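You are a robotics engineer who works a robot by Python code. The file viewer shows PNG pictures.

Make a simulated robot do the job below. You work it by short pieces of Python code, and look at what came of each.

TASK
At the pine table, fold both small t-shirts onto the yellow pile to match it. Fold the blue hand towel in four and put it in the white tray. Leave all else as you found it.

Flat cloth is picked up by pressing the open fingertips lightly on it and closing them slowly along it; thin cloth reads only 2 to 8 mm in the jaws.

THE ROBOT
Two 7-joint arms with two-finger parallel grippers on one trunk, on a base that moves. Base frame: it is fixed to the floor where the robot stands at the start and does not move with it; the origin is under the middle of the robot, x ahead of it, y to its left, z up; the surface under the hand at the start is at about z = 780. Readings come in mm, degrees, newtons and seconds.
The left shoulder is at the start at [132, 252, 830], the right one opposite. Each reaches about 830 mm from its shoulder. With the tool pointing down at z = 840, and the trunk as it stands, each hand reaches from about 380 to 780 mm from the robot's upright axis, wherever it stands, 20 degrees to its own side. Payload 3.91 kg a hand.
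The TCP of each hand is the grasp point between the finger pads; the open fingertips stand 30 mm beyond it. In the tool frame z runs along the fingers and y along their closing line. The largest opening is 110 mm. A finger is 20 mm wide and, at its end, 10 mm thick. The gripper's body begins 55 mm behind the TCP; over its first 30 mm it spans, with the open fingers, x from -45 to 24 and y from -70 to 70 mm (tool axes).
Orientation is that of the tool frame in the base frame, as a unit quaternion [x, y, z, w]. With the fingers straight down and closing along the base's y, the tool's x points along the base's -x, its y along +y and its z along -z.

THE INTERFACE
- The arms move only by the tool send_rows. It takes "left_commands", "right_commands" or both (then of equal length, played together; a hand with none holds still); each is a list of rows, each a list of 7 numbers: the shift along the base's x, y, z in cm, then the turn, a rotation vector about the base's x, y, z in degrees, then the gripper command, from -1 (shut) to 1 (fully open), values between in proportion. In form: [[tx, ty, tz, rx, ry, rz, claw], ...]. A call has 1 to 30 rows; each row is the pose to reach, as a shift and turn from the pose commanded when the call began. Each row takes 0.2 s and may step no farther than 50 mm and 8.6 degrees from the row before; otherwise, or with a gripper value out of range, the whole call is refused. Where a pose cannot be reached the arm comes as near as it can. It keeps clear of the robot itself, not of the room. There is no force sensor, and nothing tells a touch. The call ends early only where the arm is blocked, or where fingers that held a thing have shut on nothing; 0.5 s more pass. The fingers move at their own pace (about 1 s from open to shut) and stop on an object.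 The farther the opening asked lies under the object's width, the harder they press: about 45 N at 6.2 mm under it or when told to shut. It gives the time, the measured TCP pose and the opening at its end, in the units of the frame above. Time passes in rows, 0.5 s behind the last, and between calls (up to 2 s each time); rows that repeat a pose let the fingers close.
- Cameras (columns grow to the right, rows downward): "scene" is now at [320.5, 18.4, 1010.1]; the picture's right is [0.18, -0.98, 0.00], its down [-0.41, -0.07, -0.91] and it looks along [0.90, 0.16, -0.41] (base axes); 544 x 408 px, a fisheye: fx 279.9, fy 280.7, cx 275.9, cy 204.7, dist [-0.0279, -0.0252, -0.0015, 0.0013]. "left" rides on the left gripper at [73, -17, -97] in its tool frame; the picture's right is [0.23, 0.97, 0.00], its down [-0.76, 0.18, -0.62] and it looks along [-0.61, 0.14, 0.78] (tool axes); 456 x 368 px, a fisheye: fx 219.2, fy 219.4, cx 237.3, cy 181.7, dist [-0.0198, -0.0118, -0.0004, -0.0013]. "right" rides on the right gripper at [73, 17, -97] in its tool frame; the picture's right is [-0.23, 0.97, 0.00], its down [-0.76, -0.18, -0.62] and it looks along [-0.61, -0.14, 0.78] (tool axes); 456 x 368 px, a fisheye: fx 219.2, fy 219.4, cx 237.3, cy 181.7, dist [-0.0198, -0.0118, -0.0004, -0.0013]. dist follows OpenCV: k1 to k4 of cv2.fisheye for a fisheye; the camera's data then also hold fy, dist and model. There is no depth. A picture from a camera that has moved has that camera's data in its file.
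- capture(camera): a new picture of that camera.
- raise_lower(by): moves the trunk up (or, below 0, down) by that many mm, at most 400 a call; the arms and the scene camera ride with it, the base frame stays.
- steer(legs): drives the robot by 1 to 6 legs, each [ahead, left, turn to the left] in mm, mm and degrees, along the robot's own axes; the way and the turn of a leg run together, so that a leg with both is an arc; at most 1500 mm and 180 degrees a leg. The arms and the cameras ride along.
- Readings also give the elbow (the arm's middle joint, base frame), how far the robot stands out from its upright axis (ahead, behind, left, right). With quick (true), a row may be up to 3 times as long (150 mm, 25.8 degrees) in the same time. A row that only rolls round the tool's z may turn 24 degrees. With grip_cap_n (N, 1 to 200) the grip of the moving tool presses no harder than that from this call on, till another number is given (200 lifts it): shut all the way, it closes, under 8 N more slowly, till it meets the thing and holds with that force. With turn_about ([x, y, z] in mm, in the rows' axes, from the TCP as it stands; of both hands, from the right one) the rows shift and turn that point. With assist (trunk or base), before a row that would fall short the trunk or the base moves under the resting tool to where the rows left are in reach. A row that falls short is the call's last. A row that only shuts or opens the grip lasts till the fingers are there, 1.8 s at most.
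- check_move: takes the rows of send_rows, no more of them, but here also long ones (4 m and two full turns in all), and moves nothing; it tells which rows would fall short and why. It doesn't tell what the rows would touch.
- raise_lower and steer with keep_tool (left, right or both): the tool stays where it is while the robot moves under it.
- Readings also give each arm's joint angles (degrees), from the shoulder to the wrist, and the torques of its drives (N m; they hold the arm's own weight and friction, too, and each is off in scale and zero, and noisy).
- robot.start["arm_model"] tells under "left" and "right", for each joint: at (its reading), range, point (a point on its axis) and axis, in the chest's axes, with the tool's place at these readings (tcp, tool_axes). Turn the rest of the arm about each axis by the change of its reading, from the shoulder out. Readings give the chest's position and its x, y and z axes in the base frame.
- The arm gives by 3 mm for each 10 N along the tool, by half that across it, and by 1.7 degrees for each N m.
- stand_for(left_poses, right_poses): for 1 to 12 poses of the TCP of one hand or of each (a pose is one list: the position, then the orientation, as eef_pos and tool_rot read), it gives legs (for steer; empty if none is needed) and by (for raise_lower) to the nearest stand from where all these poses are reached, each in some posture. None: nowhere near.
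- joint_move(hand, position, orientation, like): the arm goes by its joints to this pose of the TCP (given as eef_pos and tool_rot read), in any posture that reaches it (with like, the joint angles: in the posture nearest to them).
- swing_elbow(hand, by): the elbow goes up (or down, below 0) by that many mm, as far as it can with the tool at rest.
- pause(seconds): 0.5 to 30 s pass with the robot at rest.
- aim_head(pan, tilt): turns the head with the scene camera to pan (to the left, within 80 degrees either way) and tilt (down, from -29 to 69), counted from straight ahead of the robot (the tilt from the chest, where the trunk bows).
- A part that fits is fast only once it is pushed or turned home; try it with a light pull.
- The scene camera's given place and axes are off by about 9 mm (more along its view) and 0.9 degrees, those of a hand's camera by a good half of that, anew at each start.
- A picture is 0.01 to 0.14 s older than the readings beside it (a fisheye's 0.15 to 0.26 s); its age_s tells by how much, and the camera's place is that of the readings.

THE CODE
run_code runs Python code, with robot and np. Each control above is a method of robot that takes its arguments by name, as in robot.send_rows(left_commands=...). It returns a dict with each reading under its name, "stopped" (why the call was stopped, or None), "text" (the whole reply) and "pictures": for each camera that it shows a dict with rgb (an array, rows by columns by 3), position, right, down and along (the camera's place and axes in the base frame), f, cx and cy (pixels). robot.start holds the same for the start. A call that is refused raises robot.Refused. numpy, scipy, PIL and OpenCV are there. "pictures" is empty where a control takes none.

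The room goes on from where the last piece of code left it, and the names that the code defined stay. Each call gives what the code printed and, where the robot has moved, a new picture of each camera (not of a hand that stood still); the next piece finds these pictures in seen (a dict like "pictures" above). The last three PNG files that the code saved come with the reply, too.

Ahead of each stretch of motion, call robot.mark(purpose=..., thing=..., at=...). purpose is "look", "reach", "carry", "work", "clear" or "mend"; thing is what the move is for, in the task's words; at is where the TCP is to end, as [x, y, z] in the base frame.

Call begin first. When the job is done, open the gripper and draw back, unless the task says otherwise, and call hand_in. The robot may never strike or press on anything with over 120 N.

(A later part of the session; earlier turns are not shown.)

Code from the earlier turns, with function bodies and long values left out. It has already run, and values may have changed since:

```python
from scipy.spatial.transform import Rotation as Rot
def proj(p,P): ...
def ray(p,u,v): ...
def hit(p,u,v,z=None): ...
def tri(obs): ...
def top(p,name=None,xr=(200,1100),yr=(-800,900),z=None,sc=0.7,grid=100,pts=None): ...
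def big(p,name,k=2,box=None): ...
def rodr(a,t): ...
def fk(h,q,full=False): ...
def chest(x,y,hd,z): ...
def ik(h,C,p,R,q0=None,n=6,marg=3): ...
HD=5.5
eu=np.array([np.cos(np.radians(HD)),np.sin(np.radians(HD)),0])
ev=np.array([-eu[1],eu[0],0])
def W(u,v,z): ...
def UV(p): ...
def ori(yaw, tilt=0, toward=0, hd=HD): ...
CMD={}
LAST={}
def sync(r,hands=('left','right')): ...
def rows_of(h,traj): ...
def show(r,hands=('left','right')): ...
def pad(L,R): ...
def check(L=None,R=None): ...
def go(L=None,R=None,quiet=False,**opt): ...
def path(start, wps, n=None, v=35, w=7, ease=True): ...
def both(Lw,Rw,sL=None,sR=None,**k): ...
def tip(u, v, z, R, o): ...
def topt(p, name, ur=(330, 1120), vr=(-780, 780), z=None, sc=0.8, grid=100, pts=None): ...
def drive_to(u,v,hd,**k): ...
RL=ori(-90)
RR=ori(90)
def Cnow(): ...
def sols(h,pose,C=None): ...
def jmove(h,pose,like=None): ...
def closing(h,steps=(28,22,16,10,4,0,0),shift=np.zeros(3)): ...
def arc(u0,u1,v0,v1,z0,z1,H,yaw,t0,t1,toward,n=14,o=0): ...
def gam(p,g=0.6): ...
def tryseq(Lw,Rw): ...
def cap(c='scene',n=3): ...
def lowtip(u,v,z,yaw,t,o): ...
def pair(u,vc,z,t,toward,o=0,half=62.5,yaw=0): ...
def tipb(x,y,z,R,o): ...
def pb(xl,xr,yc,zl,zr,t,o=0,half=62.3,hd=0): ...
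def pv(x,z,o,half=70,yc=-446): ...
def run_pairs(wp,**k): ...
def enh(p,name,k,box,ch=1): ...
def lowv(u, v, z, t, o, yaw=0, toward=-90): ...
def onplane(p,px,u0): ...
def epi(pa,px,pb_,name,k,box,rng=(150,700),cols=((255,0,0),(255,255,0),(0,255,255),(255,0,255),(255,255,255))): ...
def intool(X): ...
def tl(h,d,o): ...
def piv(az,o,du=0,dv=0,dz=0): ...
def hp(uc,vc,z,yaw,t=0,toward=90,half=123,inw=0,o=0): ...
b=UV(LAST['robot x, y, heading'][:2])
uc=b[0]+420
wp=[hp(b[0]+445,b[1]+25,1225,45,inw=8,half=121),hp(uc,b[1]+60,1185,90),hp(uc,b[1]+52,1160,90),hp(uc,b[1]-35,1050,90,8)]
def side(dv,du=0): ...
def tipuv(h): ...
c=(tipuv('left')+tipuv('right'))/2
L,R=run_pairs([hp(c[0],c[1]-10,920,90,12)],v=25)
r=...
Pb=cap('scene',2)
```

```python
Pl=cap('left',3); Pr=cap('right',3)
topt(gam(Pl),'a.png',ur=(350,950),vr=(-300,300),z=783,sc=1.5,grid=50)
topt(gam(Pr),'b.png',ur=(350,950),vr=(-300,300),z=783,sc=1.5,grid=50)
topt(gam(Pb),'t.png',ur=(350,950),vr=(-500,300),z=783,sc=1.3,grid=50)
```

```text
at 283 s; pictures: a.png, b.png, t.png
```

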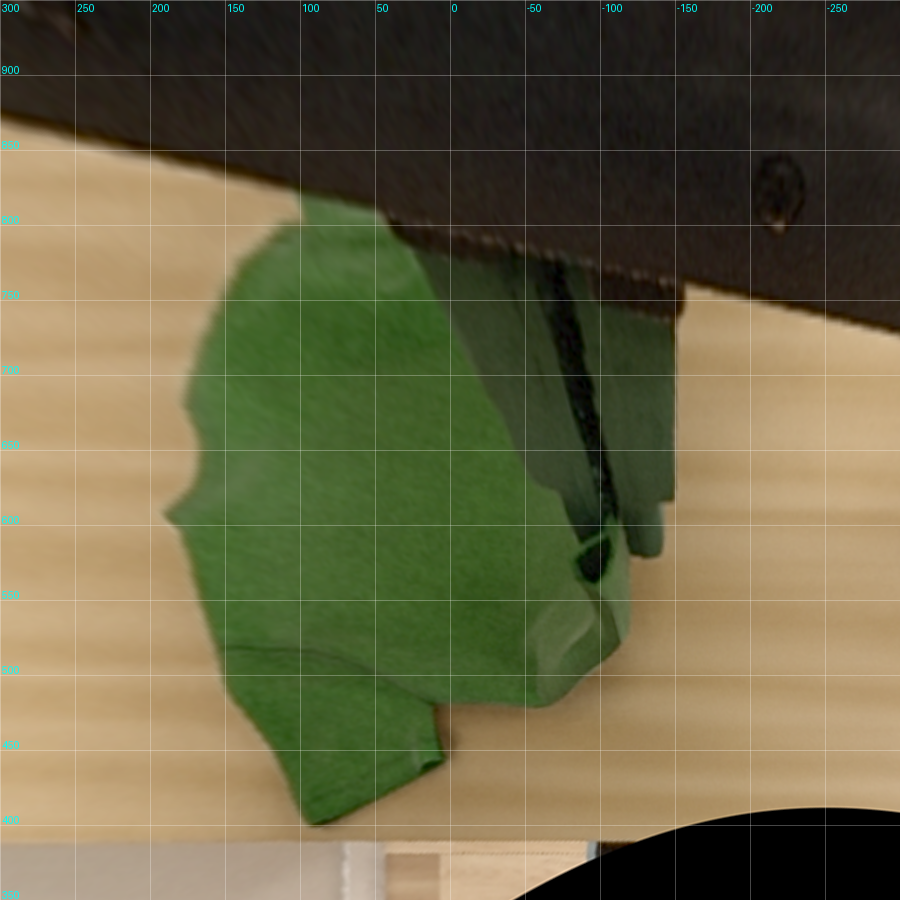

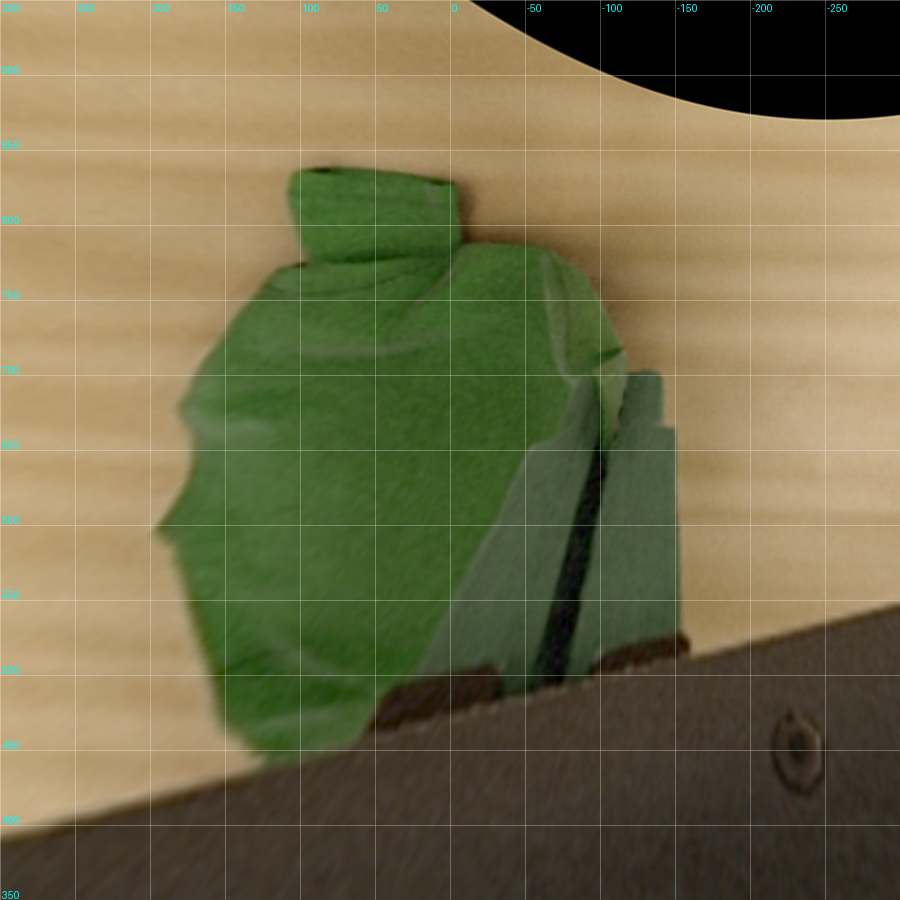

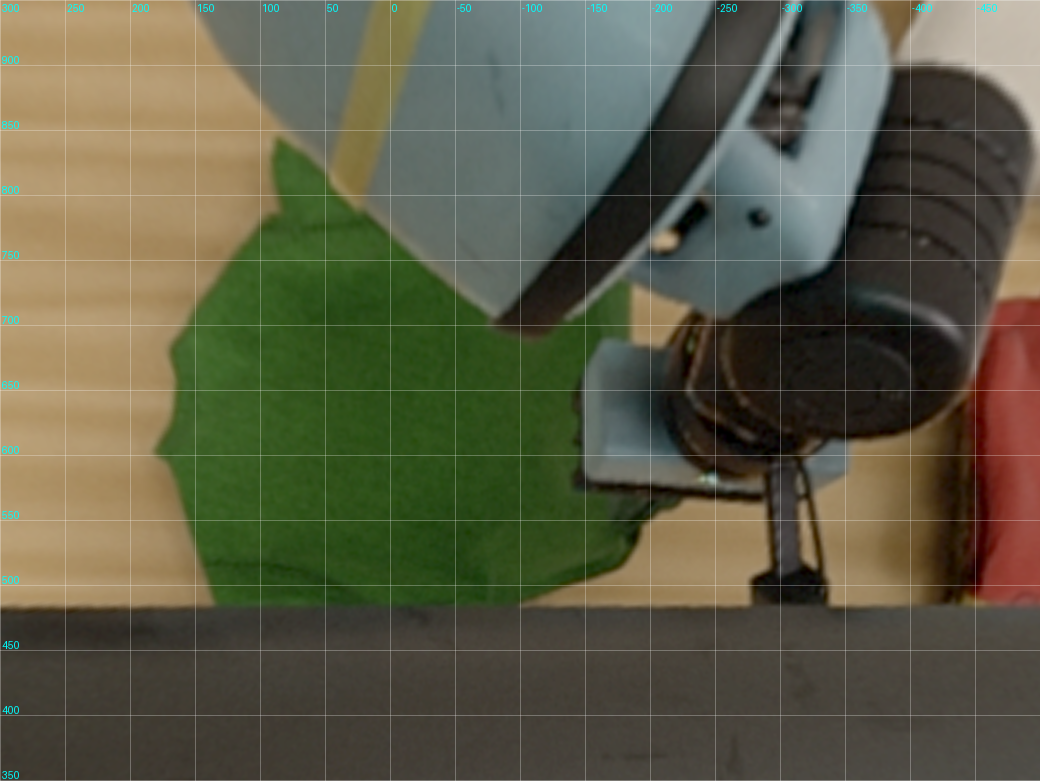

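```python
c=(tipuv('left')+tipuv('right'))/2
L,R=run_pairs([hp(c[0],c[1]-4,845,90,15,half=126)],v=25)
if 'every row' in check(L,R):
    r=go(L,R); r=side(-62)
    c=(tipuv('left')+tipuv('right'))/2
    L,R=run_pairs([hp(c[0],c[1]-10,797,90,20,half=128)],v=20)
    if 'every row' in check(L,R): r=go(L,R)
Pl=cap('left',3); Pr=cap('right',3); print(tipuv('left'),tipuv('right'))
enh(Pl,'a.png',4,(170,40,450,230)); enh(Pr,'b.png',4,(20,40,300,230))
```

```text
check: every row is in reach
t 284.8
left uvz [ 515.8 -172.   874.2] err [ 0.2 -1.2  0.2] 0.2 open 2.8 q [117, -12, -118, 101, 96, -74, 110] tq [14.27, 1.08, 7.37, -0.24, 0.16, -0.23]
right uvz [ 768.2 -171.8  873.6] err [ 0.5 -1.  -0.4] 0.1 open 2.8 q [95, 21, -89, 78, 85, -70, -125] tq [19.76, 0.94, 9.03, 1.56, 0.1, 0.27]
stopped None base uv [ 223.2 -180.9] heading 5.5 t 286.4
check: every row is in reach
t 287.9
left uvz [ 514.4 -246.3  825.5] err [0.3 0.1 0.3] 0.2 open 2.8 q [102, -15, -116, 91, 87, -85, 108] tq [13.7, -1.83, 6.82, 0.48, 0.26, -0.43]
right uvz [ 770.5 -246.4  825.6] err [0.5 0.  0.4] 0.2 open 2.8 q [89, 23, -88, 74, 86, -63, -132] tq [18.9, 0.82, 8.73, 1.73, 0.3, 0.31]
[ 514.1 -236.1  797. ] [ 770.1 -236.1  797. ]
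at 289 s; pictures: scene, right, left, a.png, b.png
```

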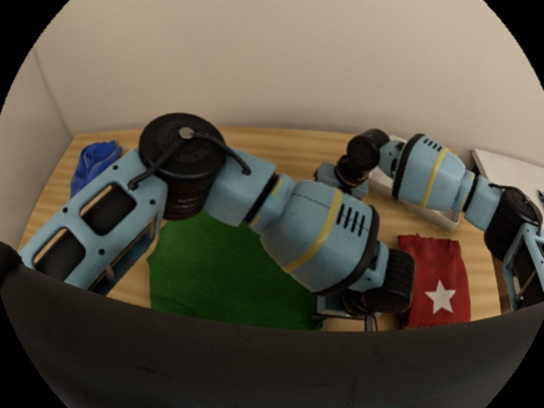

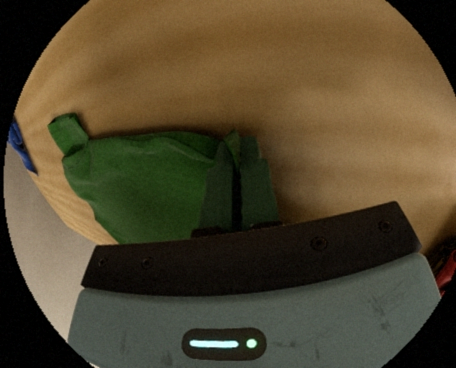

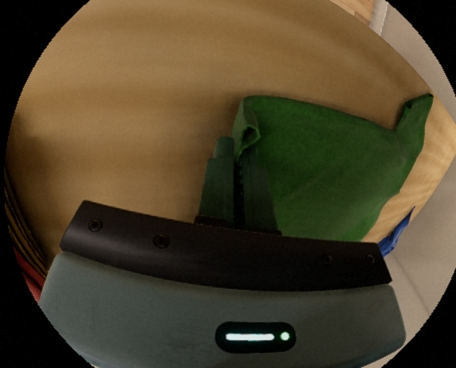

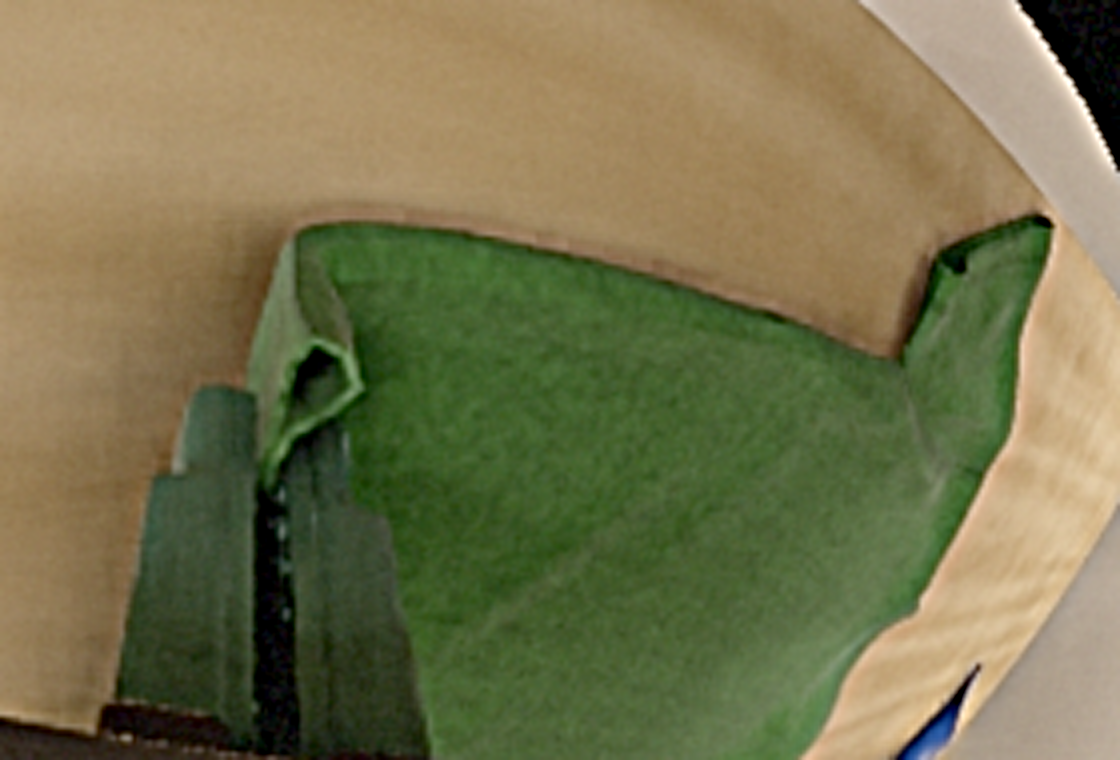

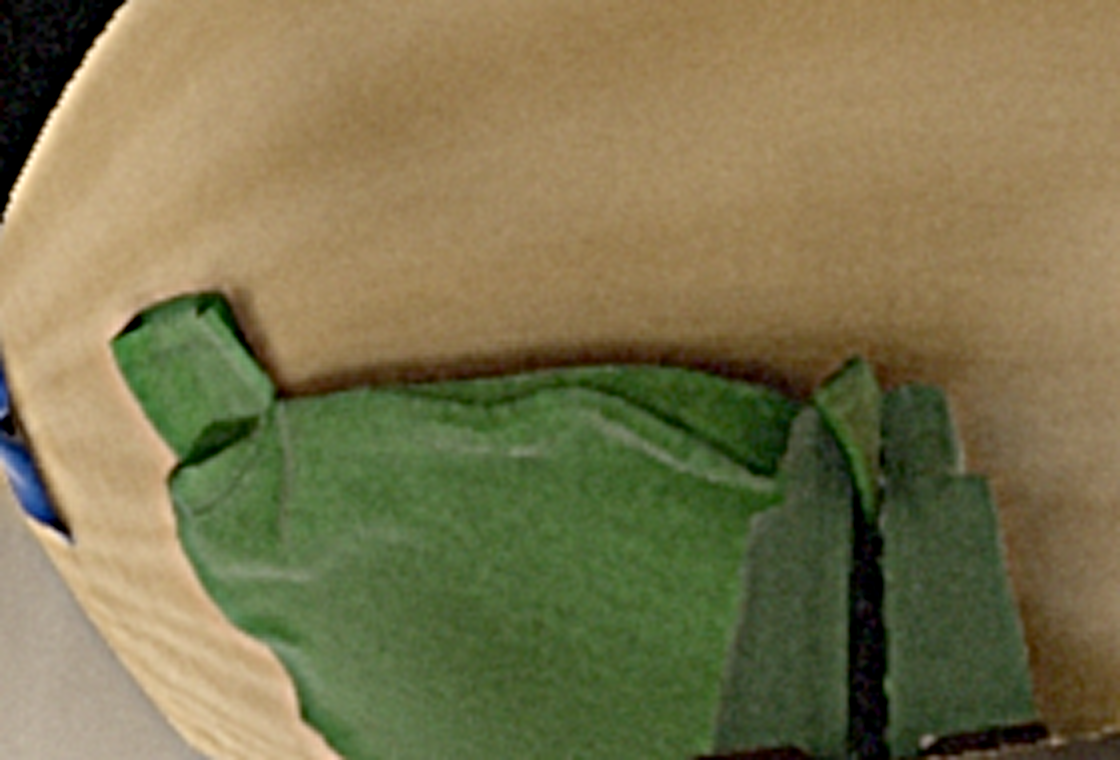

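```python
robot.mark(purpose='clear',thing='green t-shirt',at=tip(480,80,900,RL,34)[0].tolist())
c=(tipuv('left')+tipuv('right'))/2
w0=hp(c[0],c[1]-1,797,90,20,half=128,o=16)
L,R=run_pairs([hp(c[0],c[1]-22,791,90,8,half=136,o=16),hp(c[0],c[1]-42,792,90,0,half=146,o=16),hp(c[0],c[1]-40,840,90,0,half=146,o=20)],sL=w0[0],sR=w0[1],v=18)
L=[w0[0]]*2+L; R=[w0[1]]*2+R
L2,R2=both([tip(500,-150,900,ori(-30),30),tip(520,60,930,ori(-80),34),tip(540,150,930,RL,34)],[tip(740,-320,900,ori(150),30),tip(660,-330,930,ori(100),34),tip(640,-330,930,RR,34)],sL=L[-1],sR=R[-1],v=42,w=8)
if 'every row' in check(L+L2,R+R2):
    go(L,R,quiet=True); r=go(L2,R2)
    r=robot.aim_head(pan=0,tilt=55); LAST.update(r)
    r=drive_to(165,-50,5.5)
Pb=cap('scene',6); topt(gam(Pb),'t.png',ur=(370,950),vr=(-330,250),z=783,sc=1.8,grid=50)
```

```text
check: left hand would fall short: row 22 (row 22: joint 4 at its end (1 is at the shoulder); short by 20.0 mm and 4.0 degrees; another posture of the arm reaches the last pose; with assist the robot looks for a place from which the rows are in reach)
at 289 s; pictures: scene, t.png
```

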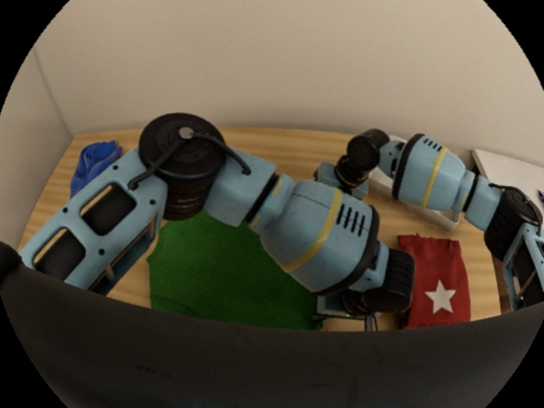

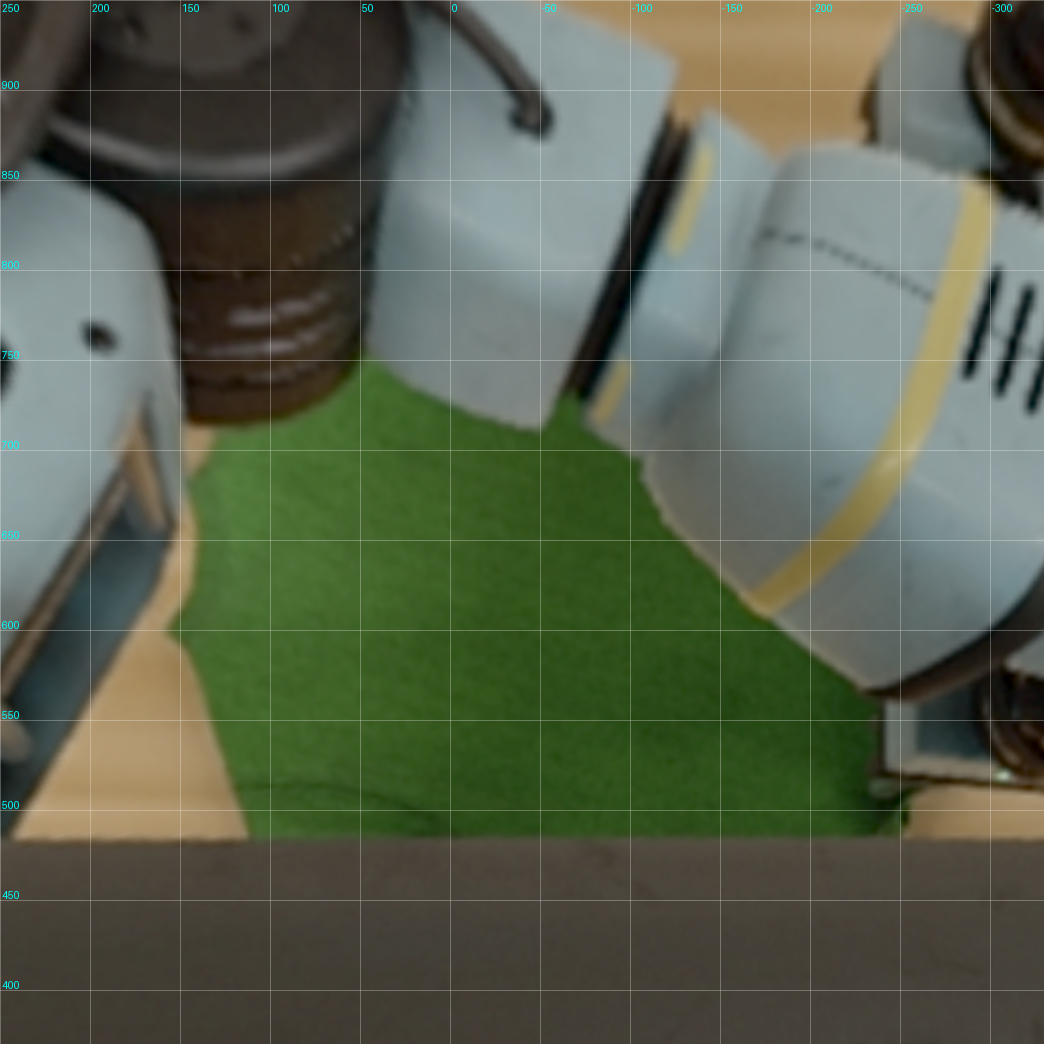

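```python
L2,R2=both([tip(540,-170,890,ori(-25),30),tip(600,-10,910,ori(-75),34),tip(610,90,910,RL,34)],[tip(740,-340,900,ori(150),30),tip(680,-420,930,ori(100),34),tip(660,-450,930,RR,34)],sL=L[-1],sR=R[-1],v=42,w=8)
if 'every row' in check(L+L2,R+R2):
    go(L,R,quiet=True); r=go(L2,R2)
    r=drive_to(150,-60,5.5)
    r=robot.aim_head(pan=0,tilt=55); LAST.update(r)
Pb=cap('scene',6); topt(gam(Pb),'t.png',ur=(370,950),vr=(-330,250),z=783,sc=1.8,grid=50)
```

```text
check: every row is in reach
t 294.5
left uvz [610.3  90.4 940.5] err [0.2 0.4 0.5] 0.3 open 32.8 q [124, 59, -117, 126, 86, -73, -24] tq [13.56, -2.07, 6.71, 0.1, 0.01, -0.13]
right uvz [ 659.5 -449.9  959.9] err [-0.5  0.1 -0.1] 0.2 open 32.8 q [104, 58, -88, 116, 85, -88, -32] tq [14.2, 1.23, 9.14, 0.16, 0.1, -0.06]
stopped None base uv [151.1 -62.7] heading 5.2 t 296.5
at 298 s; pictures: scene, right, left, t.png
```

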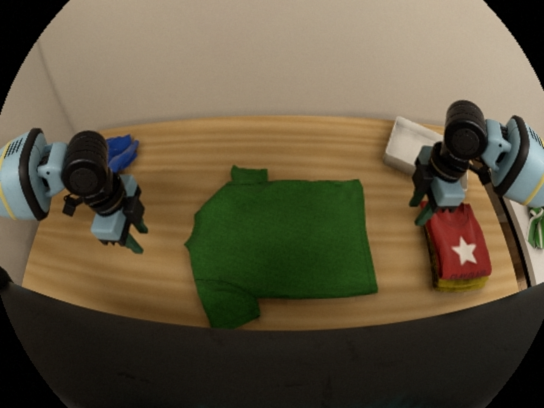

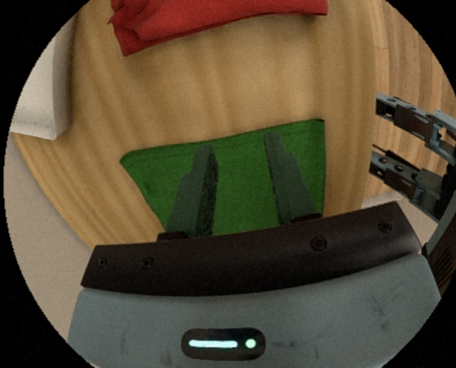

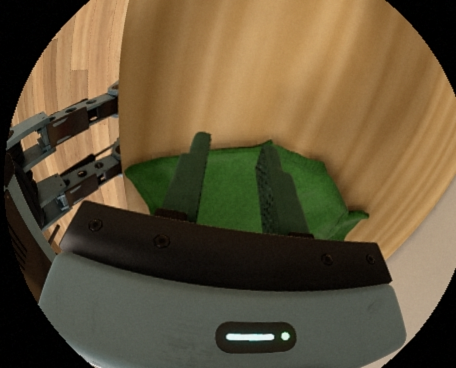

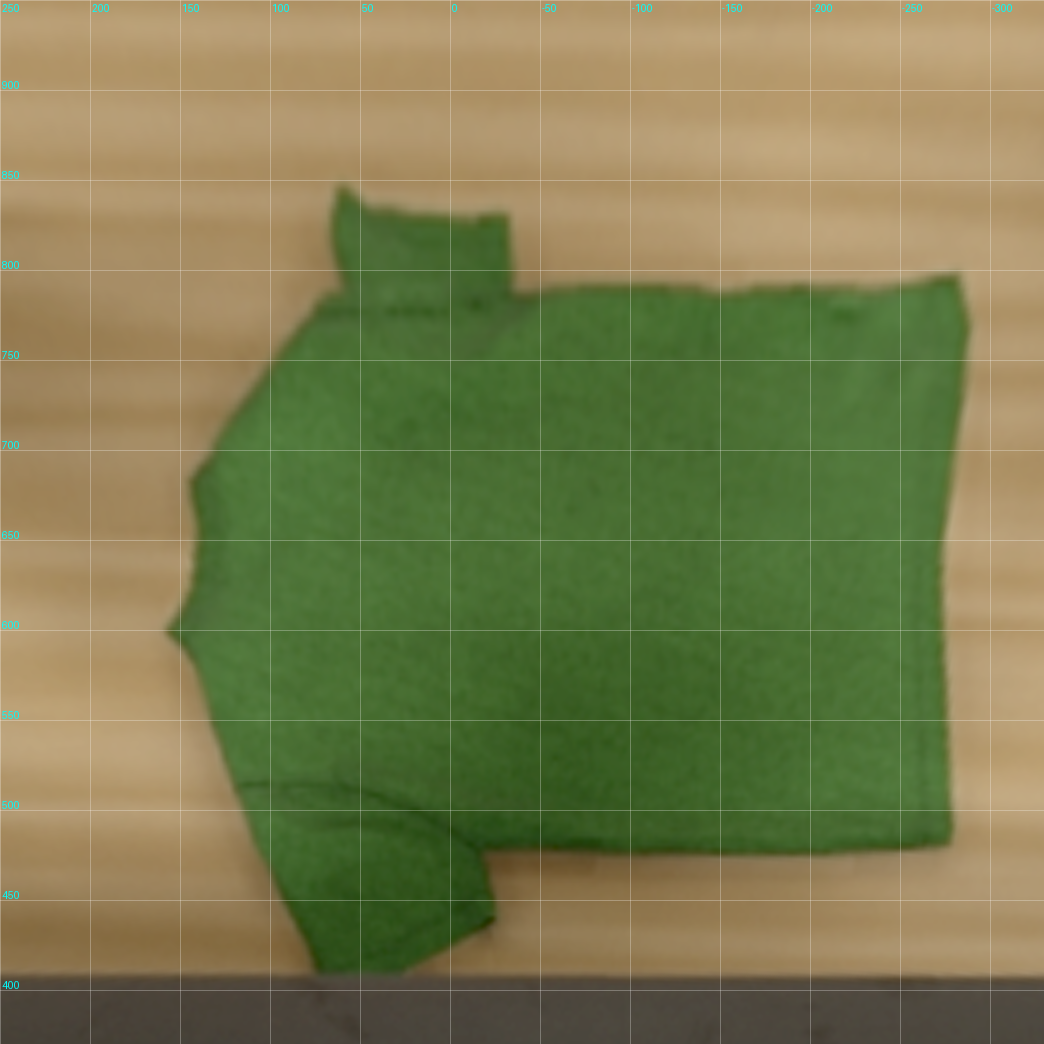

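```python
import inspect
p=cap('scene',4)
topt(p,'top.png',(330,1100),(-450,700),780,1.2)
big(p,'sc.png')
```

```text
at 298 s; pictures: top.png, sc.png
```

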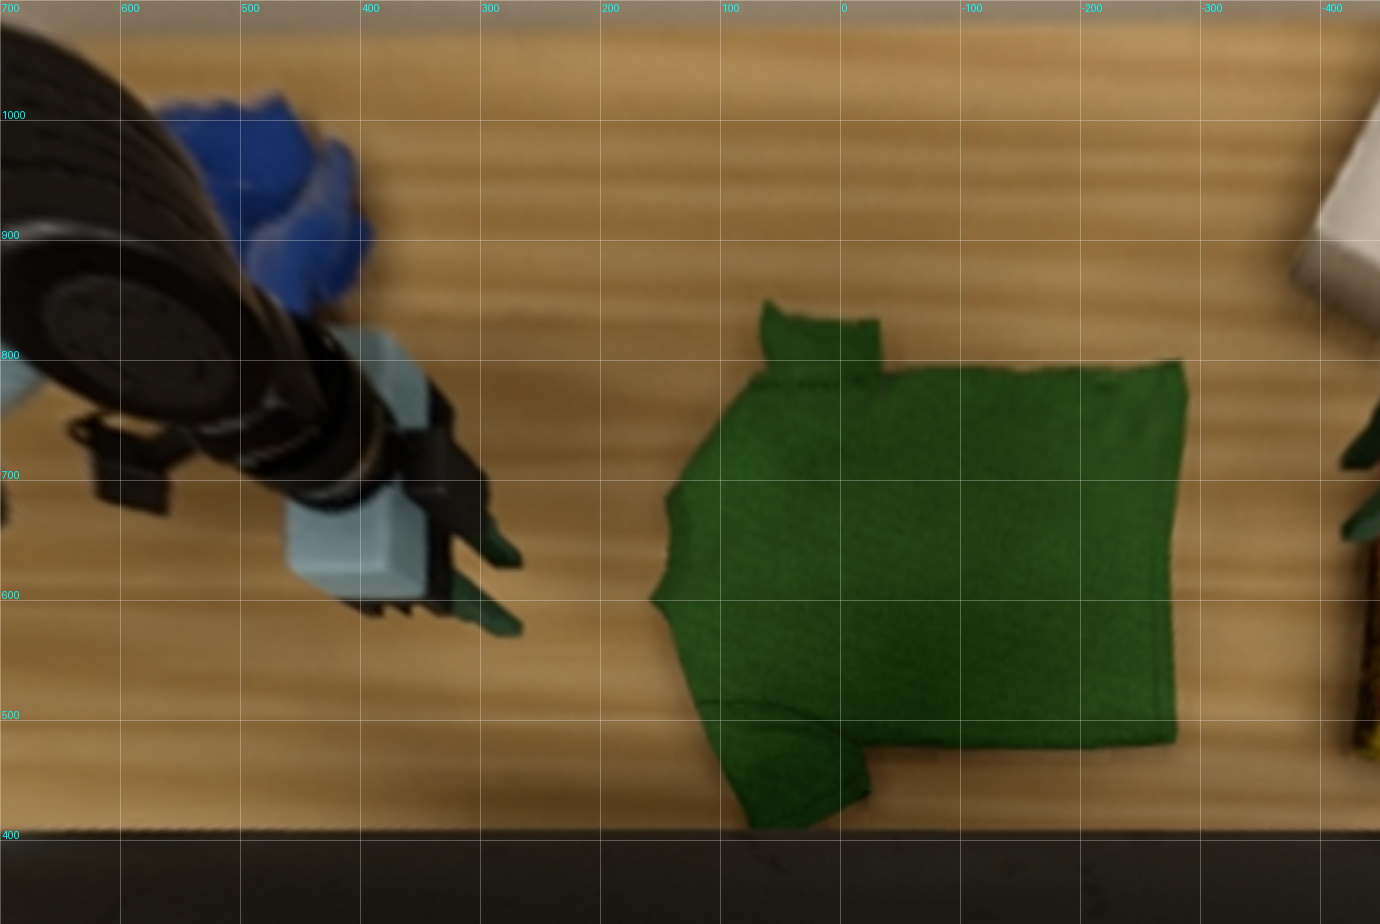

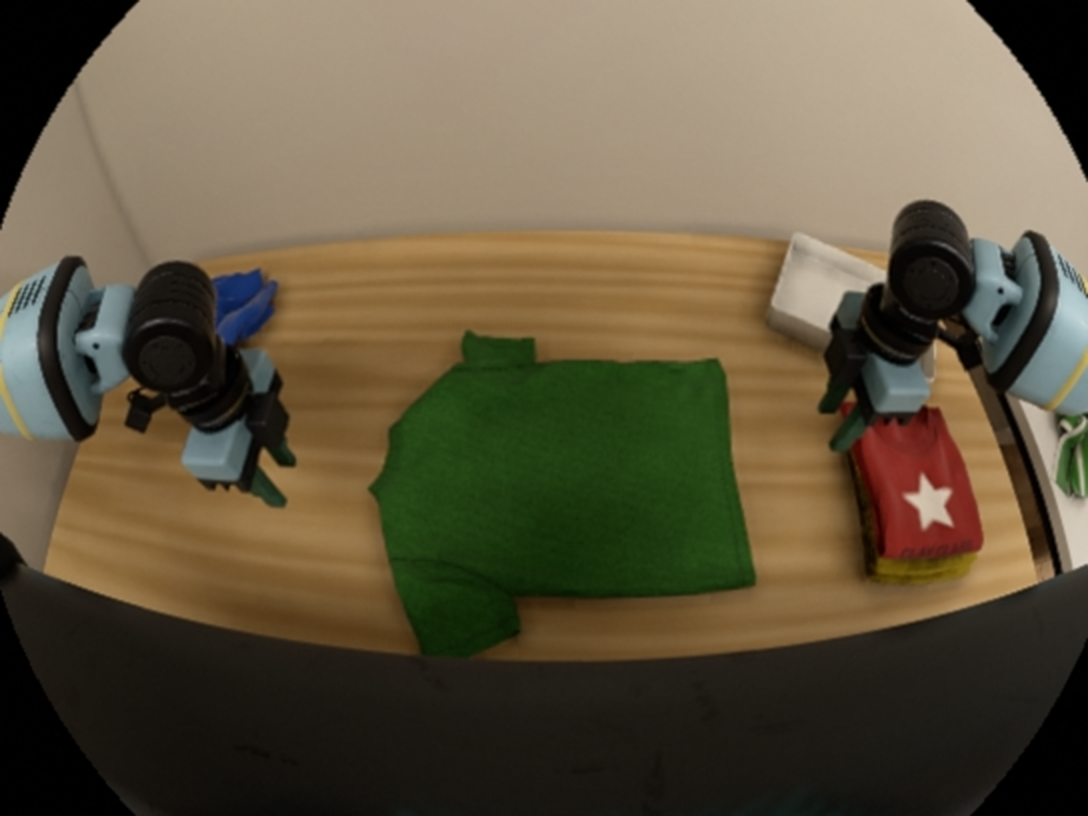

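```python
p=cap('scene',10)
enh(p,'e1.png',8,(175,150,290,260))
pl=cap('left',6)
big(pl,'l.png',2.5)
pr=cap('right',6)
big(pr,'r.png',2.5)
```

```text
at 298 s; pictures: e1.png, l.png, r.png
```

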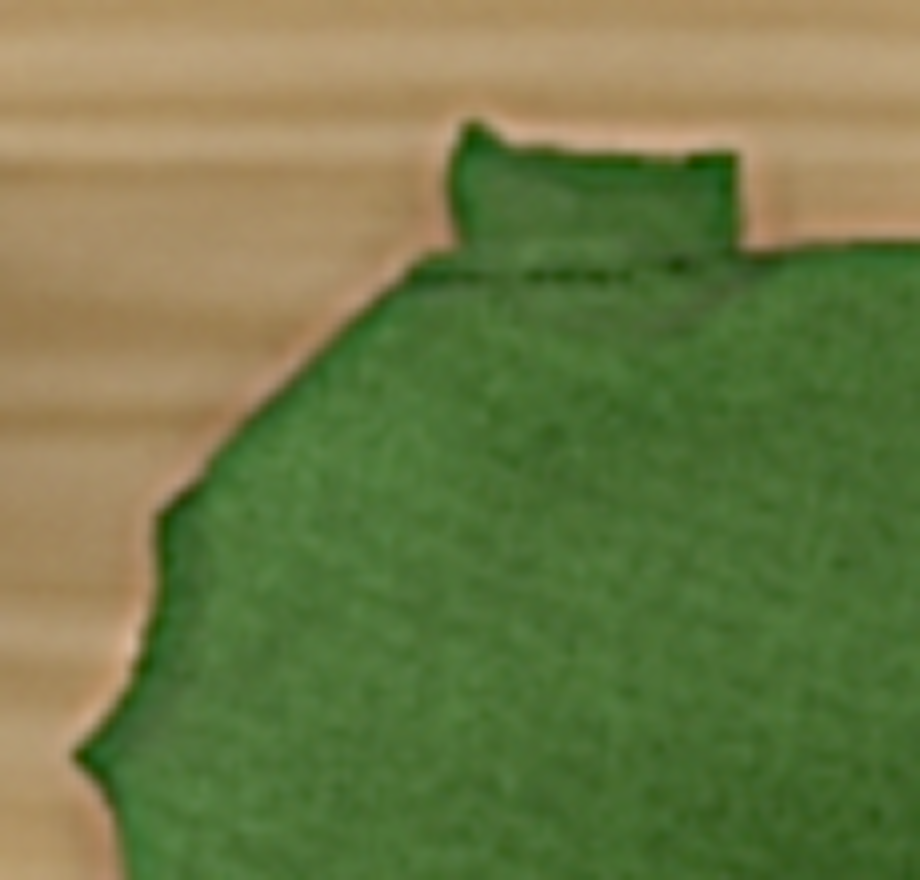

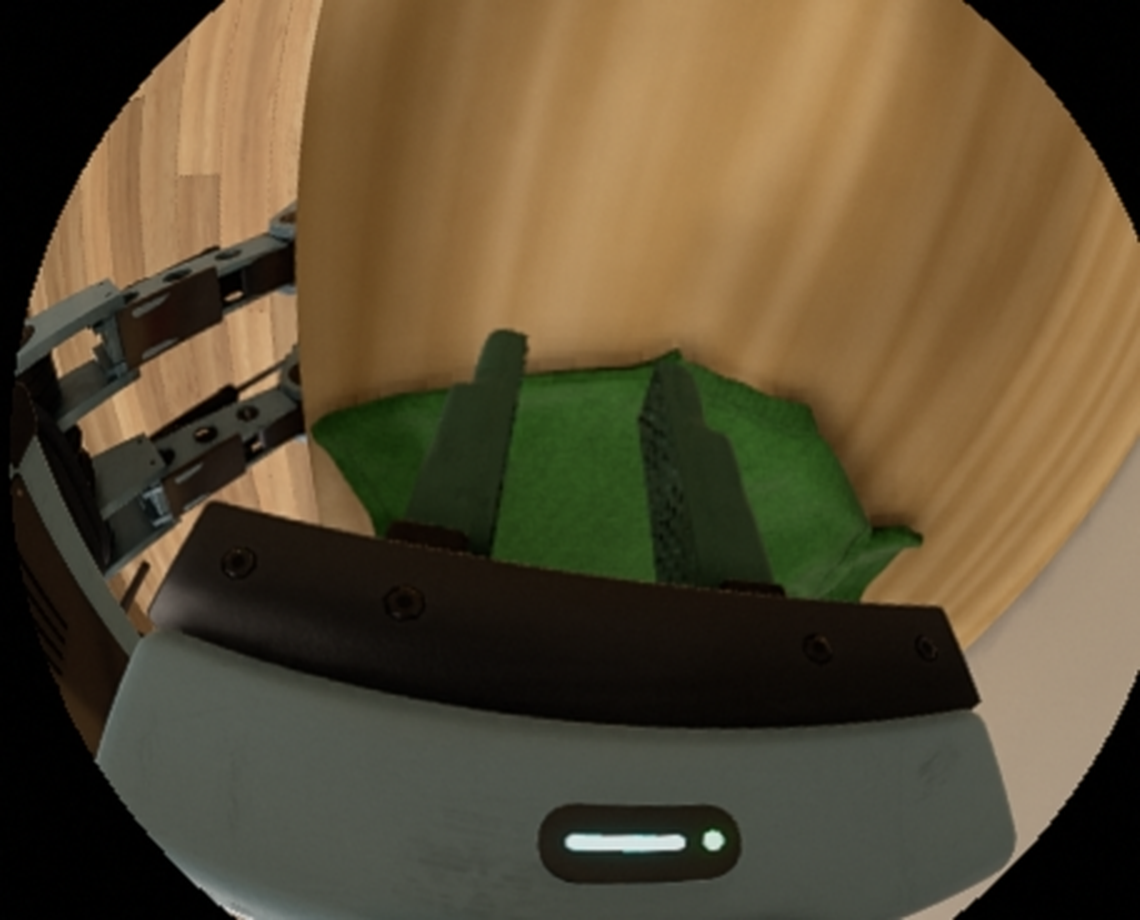

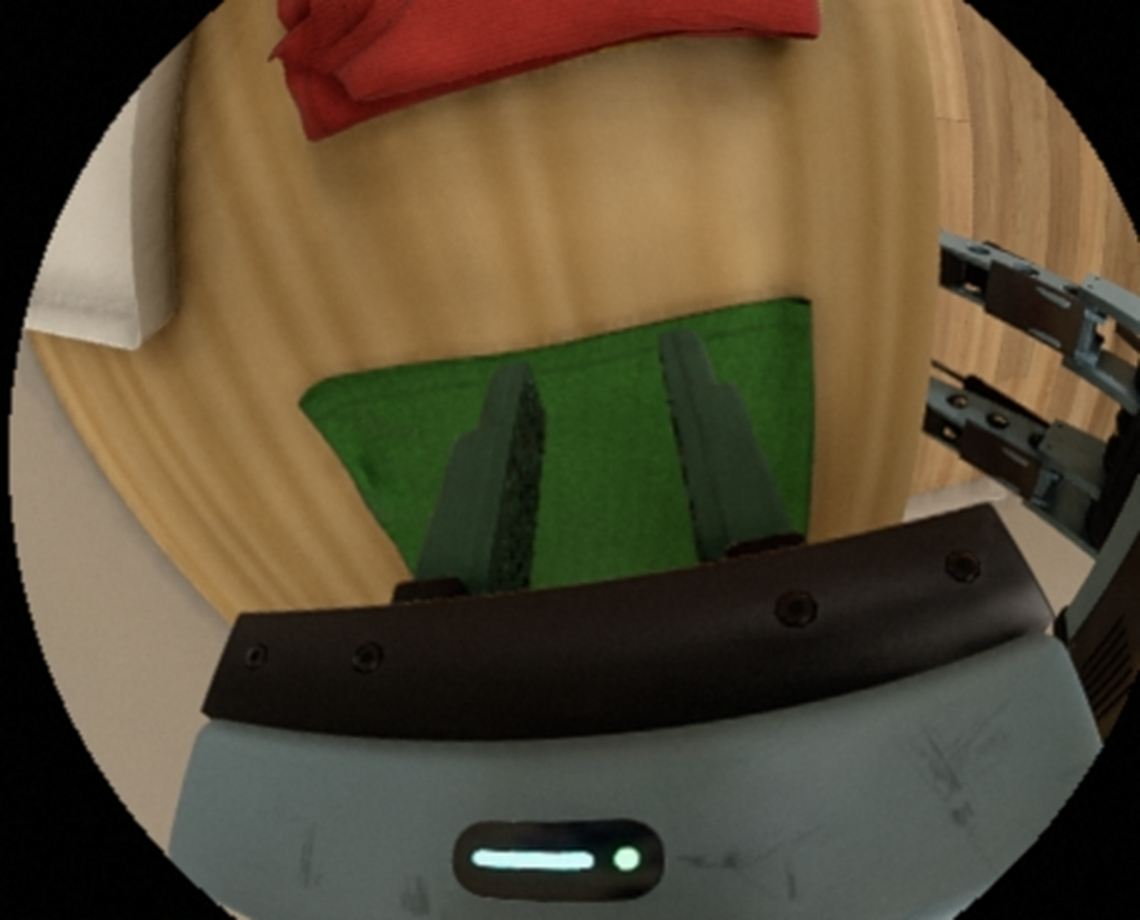

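```python
for nm,(a,b_) in dict(sltip=(313,428),neckN=(679,350),neckF=(808,407),farsl=(922,540),armF=(872,527)).items():
    print('L',nm,UV(hit(pl,a/2.5,b_/2.5,782)))
for nm,(a,b_) in dict(hemN=(811,299),hemF=(299,403),hemF2=(322,380),sideN=(810,520),hemmid=(560,345),sideF=(400,545)).items():
    print('R',nm,UV(hit(pr,a/2.5,b_/2.5,782)))
topt(pl,'tl.png',(330,900),(-50,300),782,2,50)
topt(pr,'tr.png',(400,900),(-450,-50),782,2,50)
print(LAST['text'])
```

```text
L sltip [390.7  64.5 782. ]
L neckN [596.3 163.1 782. ]
L neckF [683.2 148.1 782. ]
L farsl [847.5  59.4 782. ]
L armF [787.2  64.8 782. ]
R hemN [ 475.8 -271.   782. ]
R hemF [ 801.4 -277.2  782. ]
R hemF2 [ 774.7 -288.   782. ]
R sideN [474.5 -90.  782. ]
R hemmid [ 621.3 -270.7  782. ]
R sideF [ 790. -136.  782.]
time: 297.6
left_eef_pos: [514.8, 260.2, 940.3]
left_tool_rot: [0.672, 0.741, 0.0, -0.001]
left_opening: 32.8
left_joint angles: [124.4, 59.0, -117.4, 126.0, 86.3, -73.4, -24.0]
left_joint torques: [12.72, -1.73, 7.25, -0.02, 0.07, -0.07, 0.06]
left_elbow: [343.9, 500.2, 1220.9]
right_eef_pos: [615.9, -272.2, 959.6]
right_tool_rot: [0.74, -0.672, 0.0, 0.0]
right_opening: 32.8
right_joint angles: [103.6, 57.7, -88.0, 116.0, 84.6, -87.8, -31.7]
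right_joint torques: [14.29, 1.95, 9.03, 0.65, 0.03, 0.03, -0.02]
right_elbow: [454.1, -534.8, 1163.9]
trunk travel left (down, up): [-447.0, 67.0]
robot x, y, heading: [156.2, -47.7, 5.2]
stands out: [490.0, 280.0, 600.0, 580.0]
chest position: [184.7, -41.0, 1196.5]
chest axes: [[0.9292, 0.0902, -0.3585], [-0.0966, 0.9953, 0.0], [0.3568, 0.0346, 0.9335]]
head pan, tilt: [0.0, 54.9]
at 298 s; pictures: tl.png, tr.png
```

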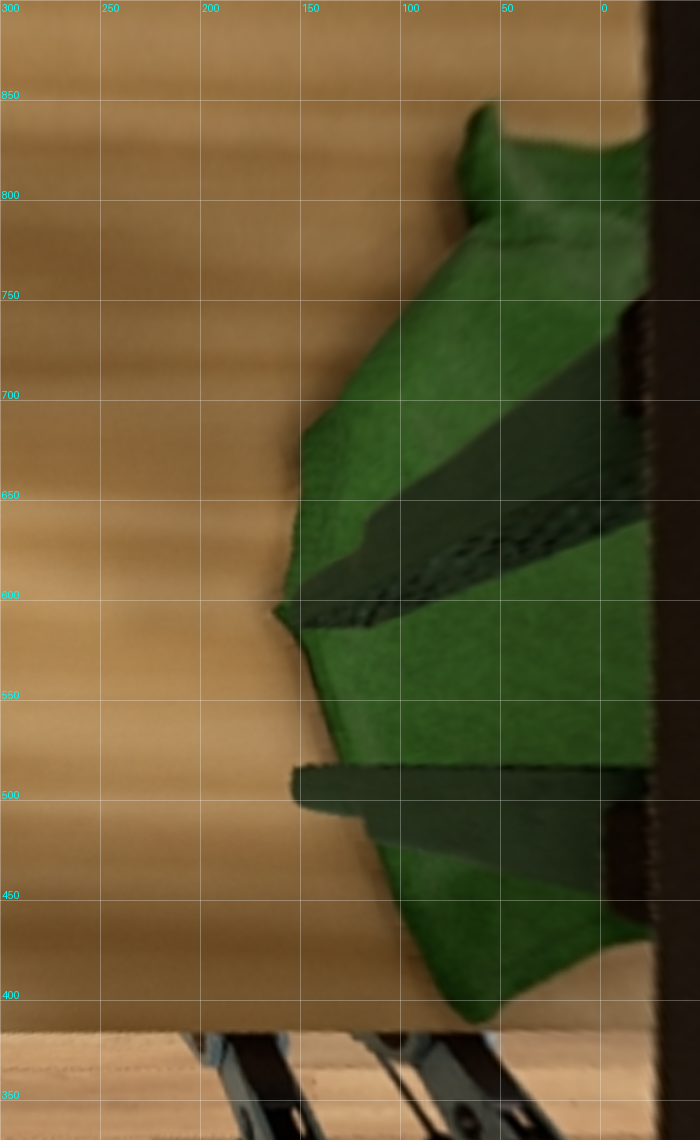

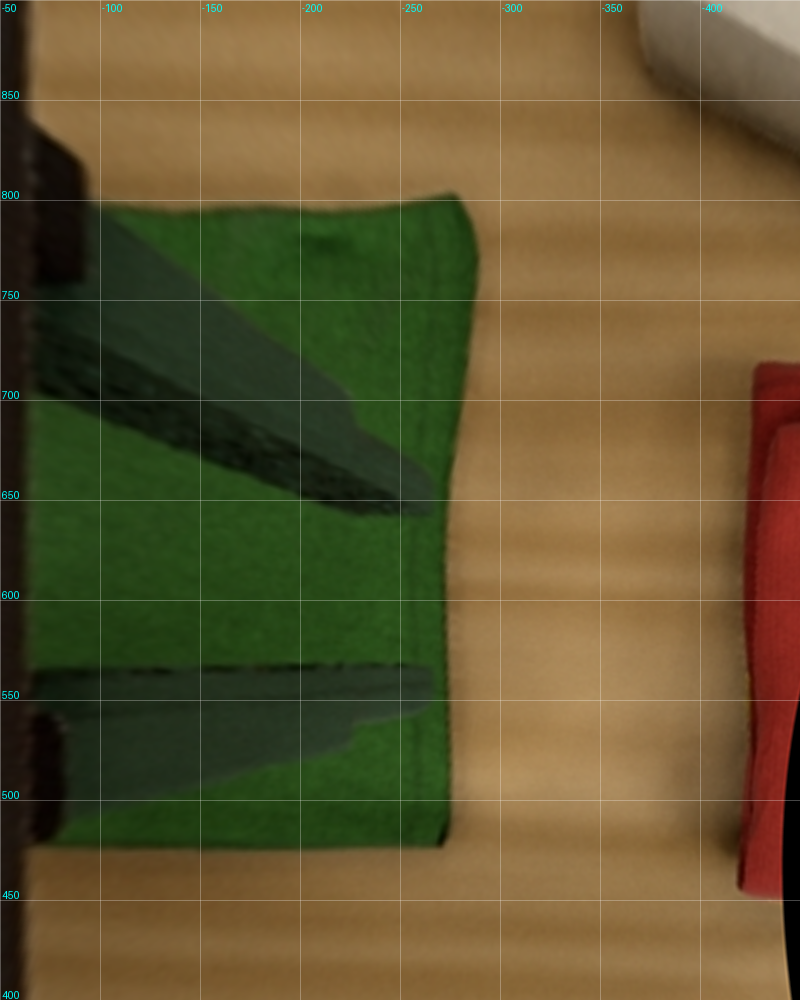

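```python
RL=ori(-90); RR=ori(90)
Lw=[tip(440,90,860,RL,34),tip(409,58,825,RL,34),tip(409,58,779,RL,34)]
Rw=[tip(510,-265,860,RR,34),tip(491,-253,825,RR,34),tip(491,-253,780.5,RR,34)]
L,R=both(Lw,Rw)
La=arc(417,704,58,58,779,802,100,-90,0,35,180,n=16); Ra=arc(499,612,-253,-253,780.5,800,30,90,0,35,180,n=16)
t=check(L+La,R+Ra)
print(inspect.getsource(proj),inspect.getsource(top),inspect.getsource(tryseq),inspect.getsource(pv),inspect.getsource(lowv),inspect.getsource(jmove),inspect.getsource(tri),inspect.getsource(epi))
```

```text
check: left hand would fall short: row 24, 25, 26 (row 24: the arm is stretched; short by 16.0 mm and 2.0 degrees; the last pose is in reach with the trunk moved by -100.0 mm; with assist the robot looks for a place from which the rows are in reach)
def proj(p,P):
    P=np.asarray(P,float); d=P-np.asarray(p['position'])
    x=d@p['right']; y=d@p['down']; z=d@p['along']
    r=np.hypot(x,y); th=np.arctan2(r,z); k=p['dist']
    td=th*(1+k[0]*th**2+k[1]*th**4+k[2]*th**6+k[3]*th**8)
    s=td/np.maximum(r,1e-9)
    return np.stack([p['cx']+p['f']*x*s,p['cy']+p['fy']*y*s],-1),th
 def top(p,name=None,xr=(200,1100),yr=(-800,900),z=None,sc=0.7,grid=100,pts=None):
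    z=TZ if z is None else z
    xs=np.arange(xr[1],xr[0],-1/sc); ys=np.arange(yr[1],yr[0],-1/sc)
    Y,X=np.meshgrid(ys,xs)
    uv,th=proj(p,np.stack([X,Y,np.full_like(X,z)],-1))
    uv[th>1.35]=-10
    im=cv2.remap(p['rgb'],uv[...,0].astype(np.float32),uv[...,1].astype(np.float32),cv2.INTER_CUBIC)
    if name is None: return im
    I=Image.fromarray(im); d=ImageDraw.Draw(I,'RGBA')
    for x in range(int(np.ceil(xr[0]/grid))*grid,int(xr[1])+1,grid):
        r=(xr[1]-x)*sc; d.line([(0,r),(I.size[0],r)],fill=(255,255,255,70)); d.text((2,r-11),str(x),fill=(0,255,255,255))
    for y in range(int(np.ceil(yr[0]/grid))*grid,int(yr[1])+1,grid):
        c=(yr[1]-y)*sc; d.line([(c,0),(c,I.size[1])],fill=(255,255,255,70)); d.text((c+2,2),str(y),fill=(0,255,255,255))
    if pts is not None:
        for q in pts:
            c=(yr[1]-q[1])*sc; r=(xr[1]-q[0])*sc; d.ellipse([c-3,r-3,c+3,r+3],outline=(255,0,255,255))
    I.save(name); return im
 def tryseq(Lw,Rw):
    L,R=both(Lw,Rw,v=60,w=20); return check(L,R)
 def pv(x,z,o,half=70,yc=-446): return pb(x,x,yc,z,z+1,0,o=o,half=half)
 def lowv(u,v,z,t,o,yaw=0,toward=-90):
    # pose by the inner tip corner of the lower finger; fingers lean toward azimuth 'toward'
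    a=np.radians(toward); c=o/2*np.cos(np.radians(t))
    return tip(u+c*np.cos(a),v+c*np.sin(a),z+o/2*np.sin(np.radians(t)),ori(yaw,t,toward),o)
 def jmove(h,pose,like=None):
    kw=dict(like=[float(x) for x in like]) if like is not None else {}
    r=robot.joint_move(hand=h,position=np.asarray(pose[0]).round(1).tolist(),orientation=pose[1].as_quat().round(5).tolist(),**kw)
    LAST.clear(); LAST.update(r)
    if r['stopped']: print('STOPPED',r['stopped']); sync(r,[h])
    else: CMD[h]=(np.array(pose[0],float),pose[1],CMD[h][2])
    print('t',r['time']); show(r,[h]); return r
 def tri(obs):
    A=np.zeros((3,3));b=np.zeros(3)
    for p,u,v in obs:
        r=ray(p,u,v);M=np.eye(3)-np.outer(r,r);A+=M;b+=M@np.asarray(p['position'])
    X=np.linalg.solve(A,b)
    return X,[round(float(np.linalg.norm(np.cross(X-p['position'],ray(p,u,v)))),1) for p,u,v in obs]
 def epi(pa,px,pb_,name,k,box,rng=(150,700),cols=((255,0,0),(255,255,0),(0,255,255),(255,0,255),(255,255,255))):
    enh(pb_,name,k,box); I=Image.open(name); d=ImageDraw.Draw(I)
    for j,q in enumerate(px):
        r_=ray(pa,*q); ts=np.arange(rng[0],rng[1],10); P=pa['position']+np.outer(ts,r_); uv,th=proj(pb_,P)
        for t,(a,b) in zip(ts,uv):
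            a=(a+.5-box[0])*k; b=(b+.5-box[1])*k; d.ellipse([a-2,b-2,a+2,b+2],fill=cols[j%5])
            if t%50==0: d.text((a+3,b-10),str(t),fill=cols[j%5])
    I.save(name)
at 298 s; pictures: scene
```

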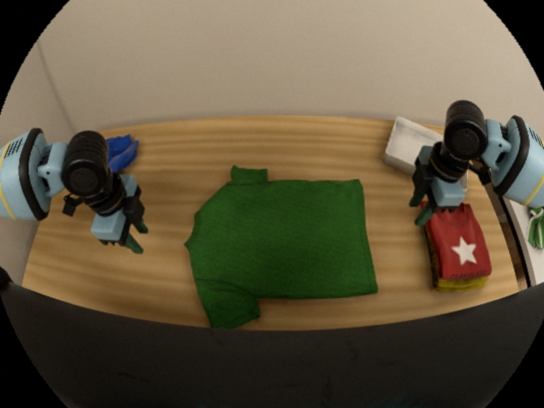

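```python
for t1 in (28,22):
    La=arc(417,704,58,58,779,802,100,-90,0,t1,180,n=16)
    print(t1); t=check(L+La,R+Ra)
# emulate base at (165,-100): shift targets by (-14,+37)
def sh(T,du,dv): return [(p+du*eu+dv*ev,R_,o) for p,R_,o in T]
for du,dv in ((-14,37),(-25,37)):
    La=arc(417,704,58,58,779,802,100,-90,0,35,180,n=16)
    print(du,dv); t=check(sh(L+La,du,dv),sh(R+Ra,du,dv))
```

```text
28
check: left hand would fall short: row 25, 26 (row 25: the arm is stretched; short by 5.0 mm and 0.0 degrees; the last pose is in reach with the trunk moved by -150.0 mm; with assist the robot looks for a place from which the rows are in reach)
22
check: every row is in reach
-14 37
check: left hand would fall short: row 25, 26 (row 25: the arm is stretched; short by 10.0 mm and 1.0 degrees; the last pose is in reach with the trunk moved by -150.0 mm; with assist the robot looks for a place from which the rows are in reach)
-25 37
check: left hand would fall short: row 6, 7, 26 (row 6: joint 4 at its end (1 is at the shoulder); short by 28.0 mm and 0.0 degrees; the last pose is in reach with the trunk moved by -150.0 mm; with assist the robot looks for a place from which the rows are in reach)
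at 298 s; pictures: scene
```

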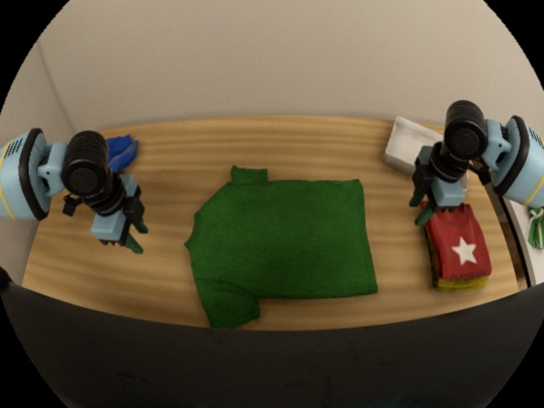

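```python
robot.mark(purpose='reach',thing='green t-shirt (near sleeve and hem corner)',at=tip(409,58,779,RL,34)[0].round().tolist())
L,R=both([tip(440,85,865,RL,34),tip(409,58,822,RL,34)],[tip(510,-265,865,RR,34),tip(491,-253,822,RR,34)])
go(L,R)
pl=cap('left',4); pr=cap('right',4)
def fp(u,v,o=34): return [(u+a,v+b_) for a in (-o/2-10,-o/2,o/2,o/2+10) for b_ in (-10,10)]
topt(pl,'tl.png',(340,520),(-20,160),782,4,20,pts=fp(409,58))
topt(pr,'tr.png',(420,600),(-340,-160),782,4,20,pts=fp(491,-253))
```

```text
t 299.8
left uvz [408.4  57.4 852.1] err [-0.6 -0.6  0.1] 0.1 open 32.8 q [106, 29, -119, 137, 62, -73, 24] tq [12.65, -0.15, 5.85, 2.42, 0.13, -0.11]
right uvz [ 490.7 -252.9  852.2] err [-0.3  0.1  0.2] 0.1 open 32.8 q [91, 50, -97, 129, 65, -81, -8] tq [12.47, 2.83, 7.57, 3.12, 0.06, 0.06]
at 300 s; pictures: scene, right, left, tl.png, tr.png
```

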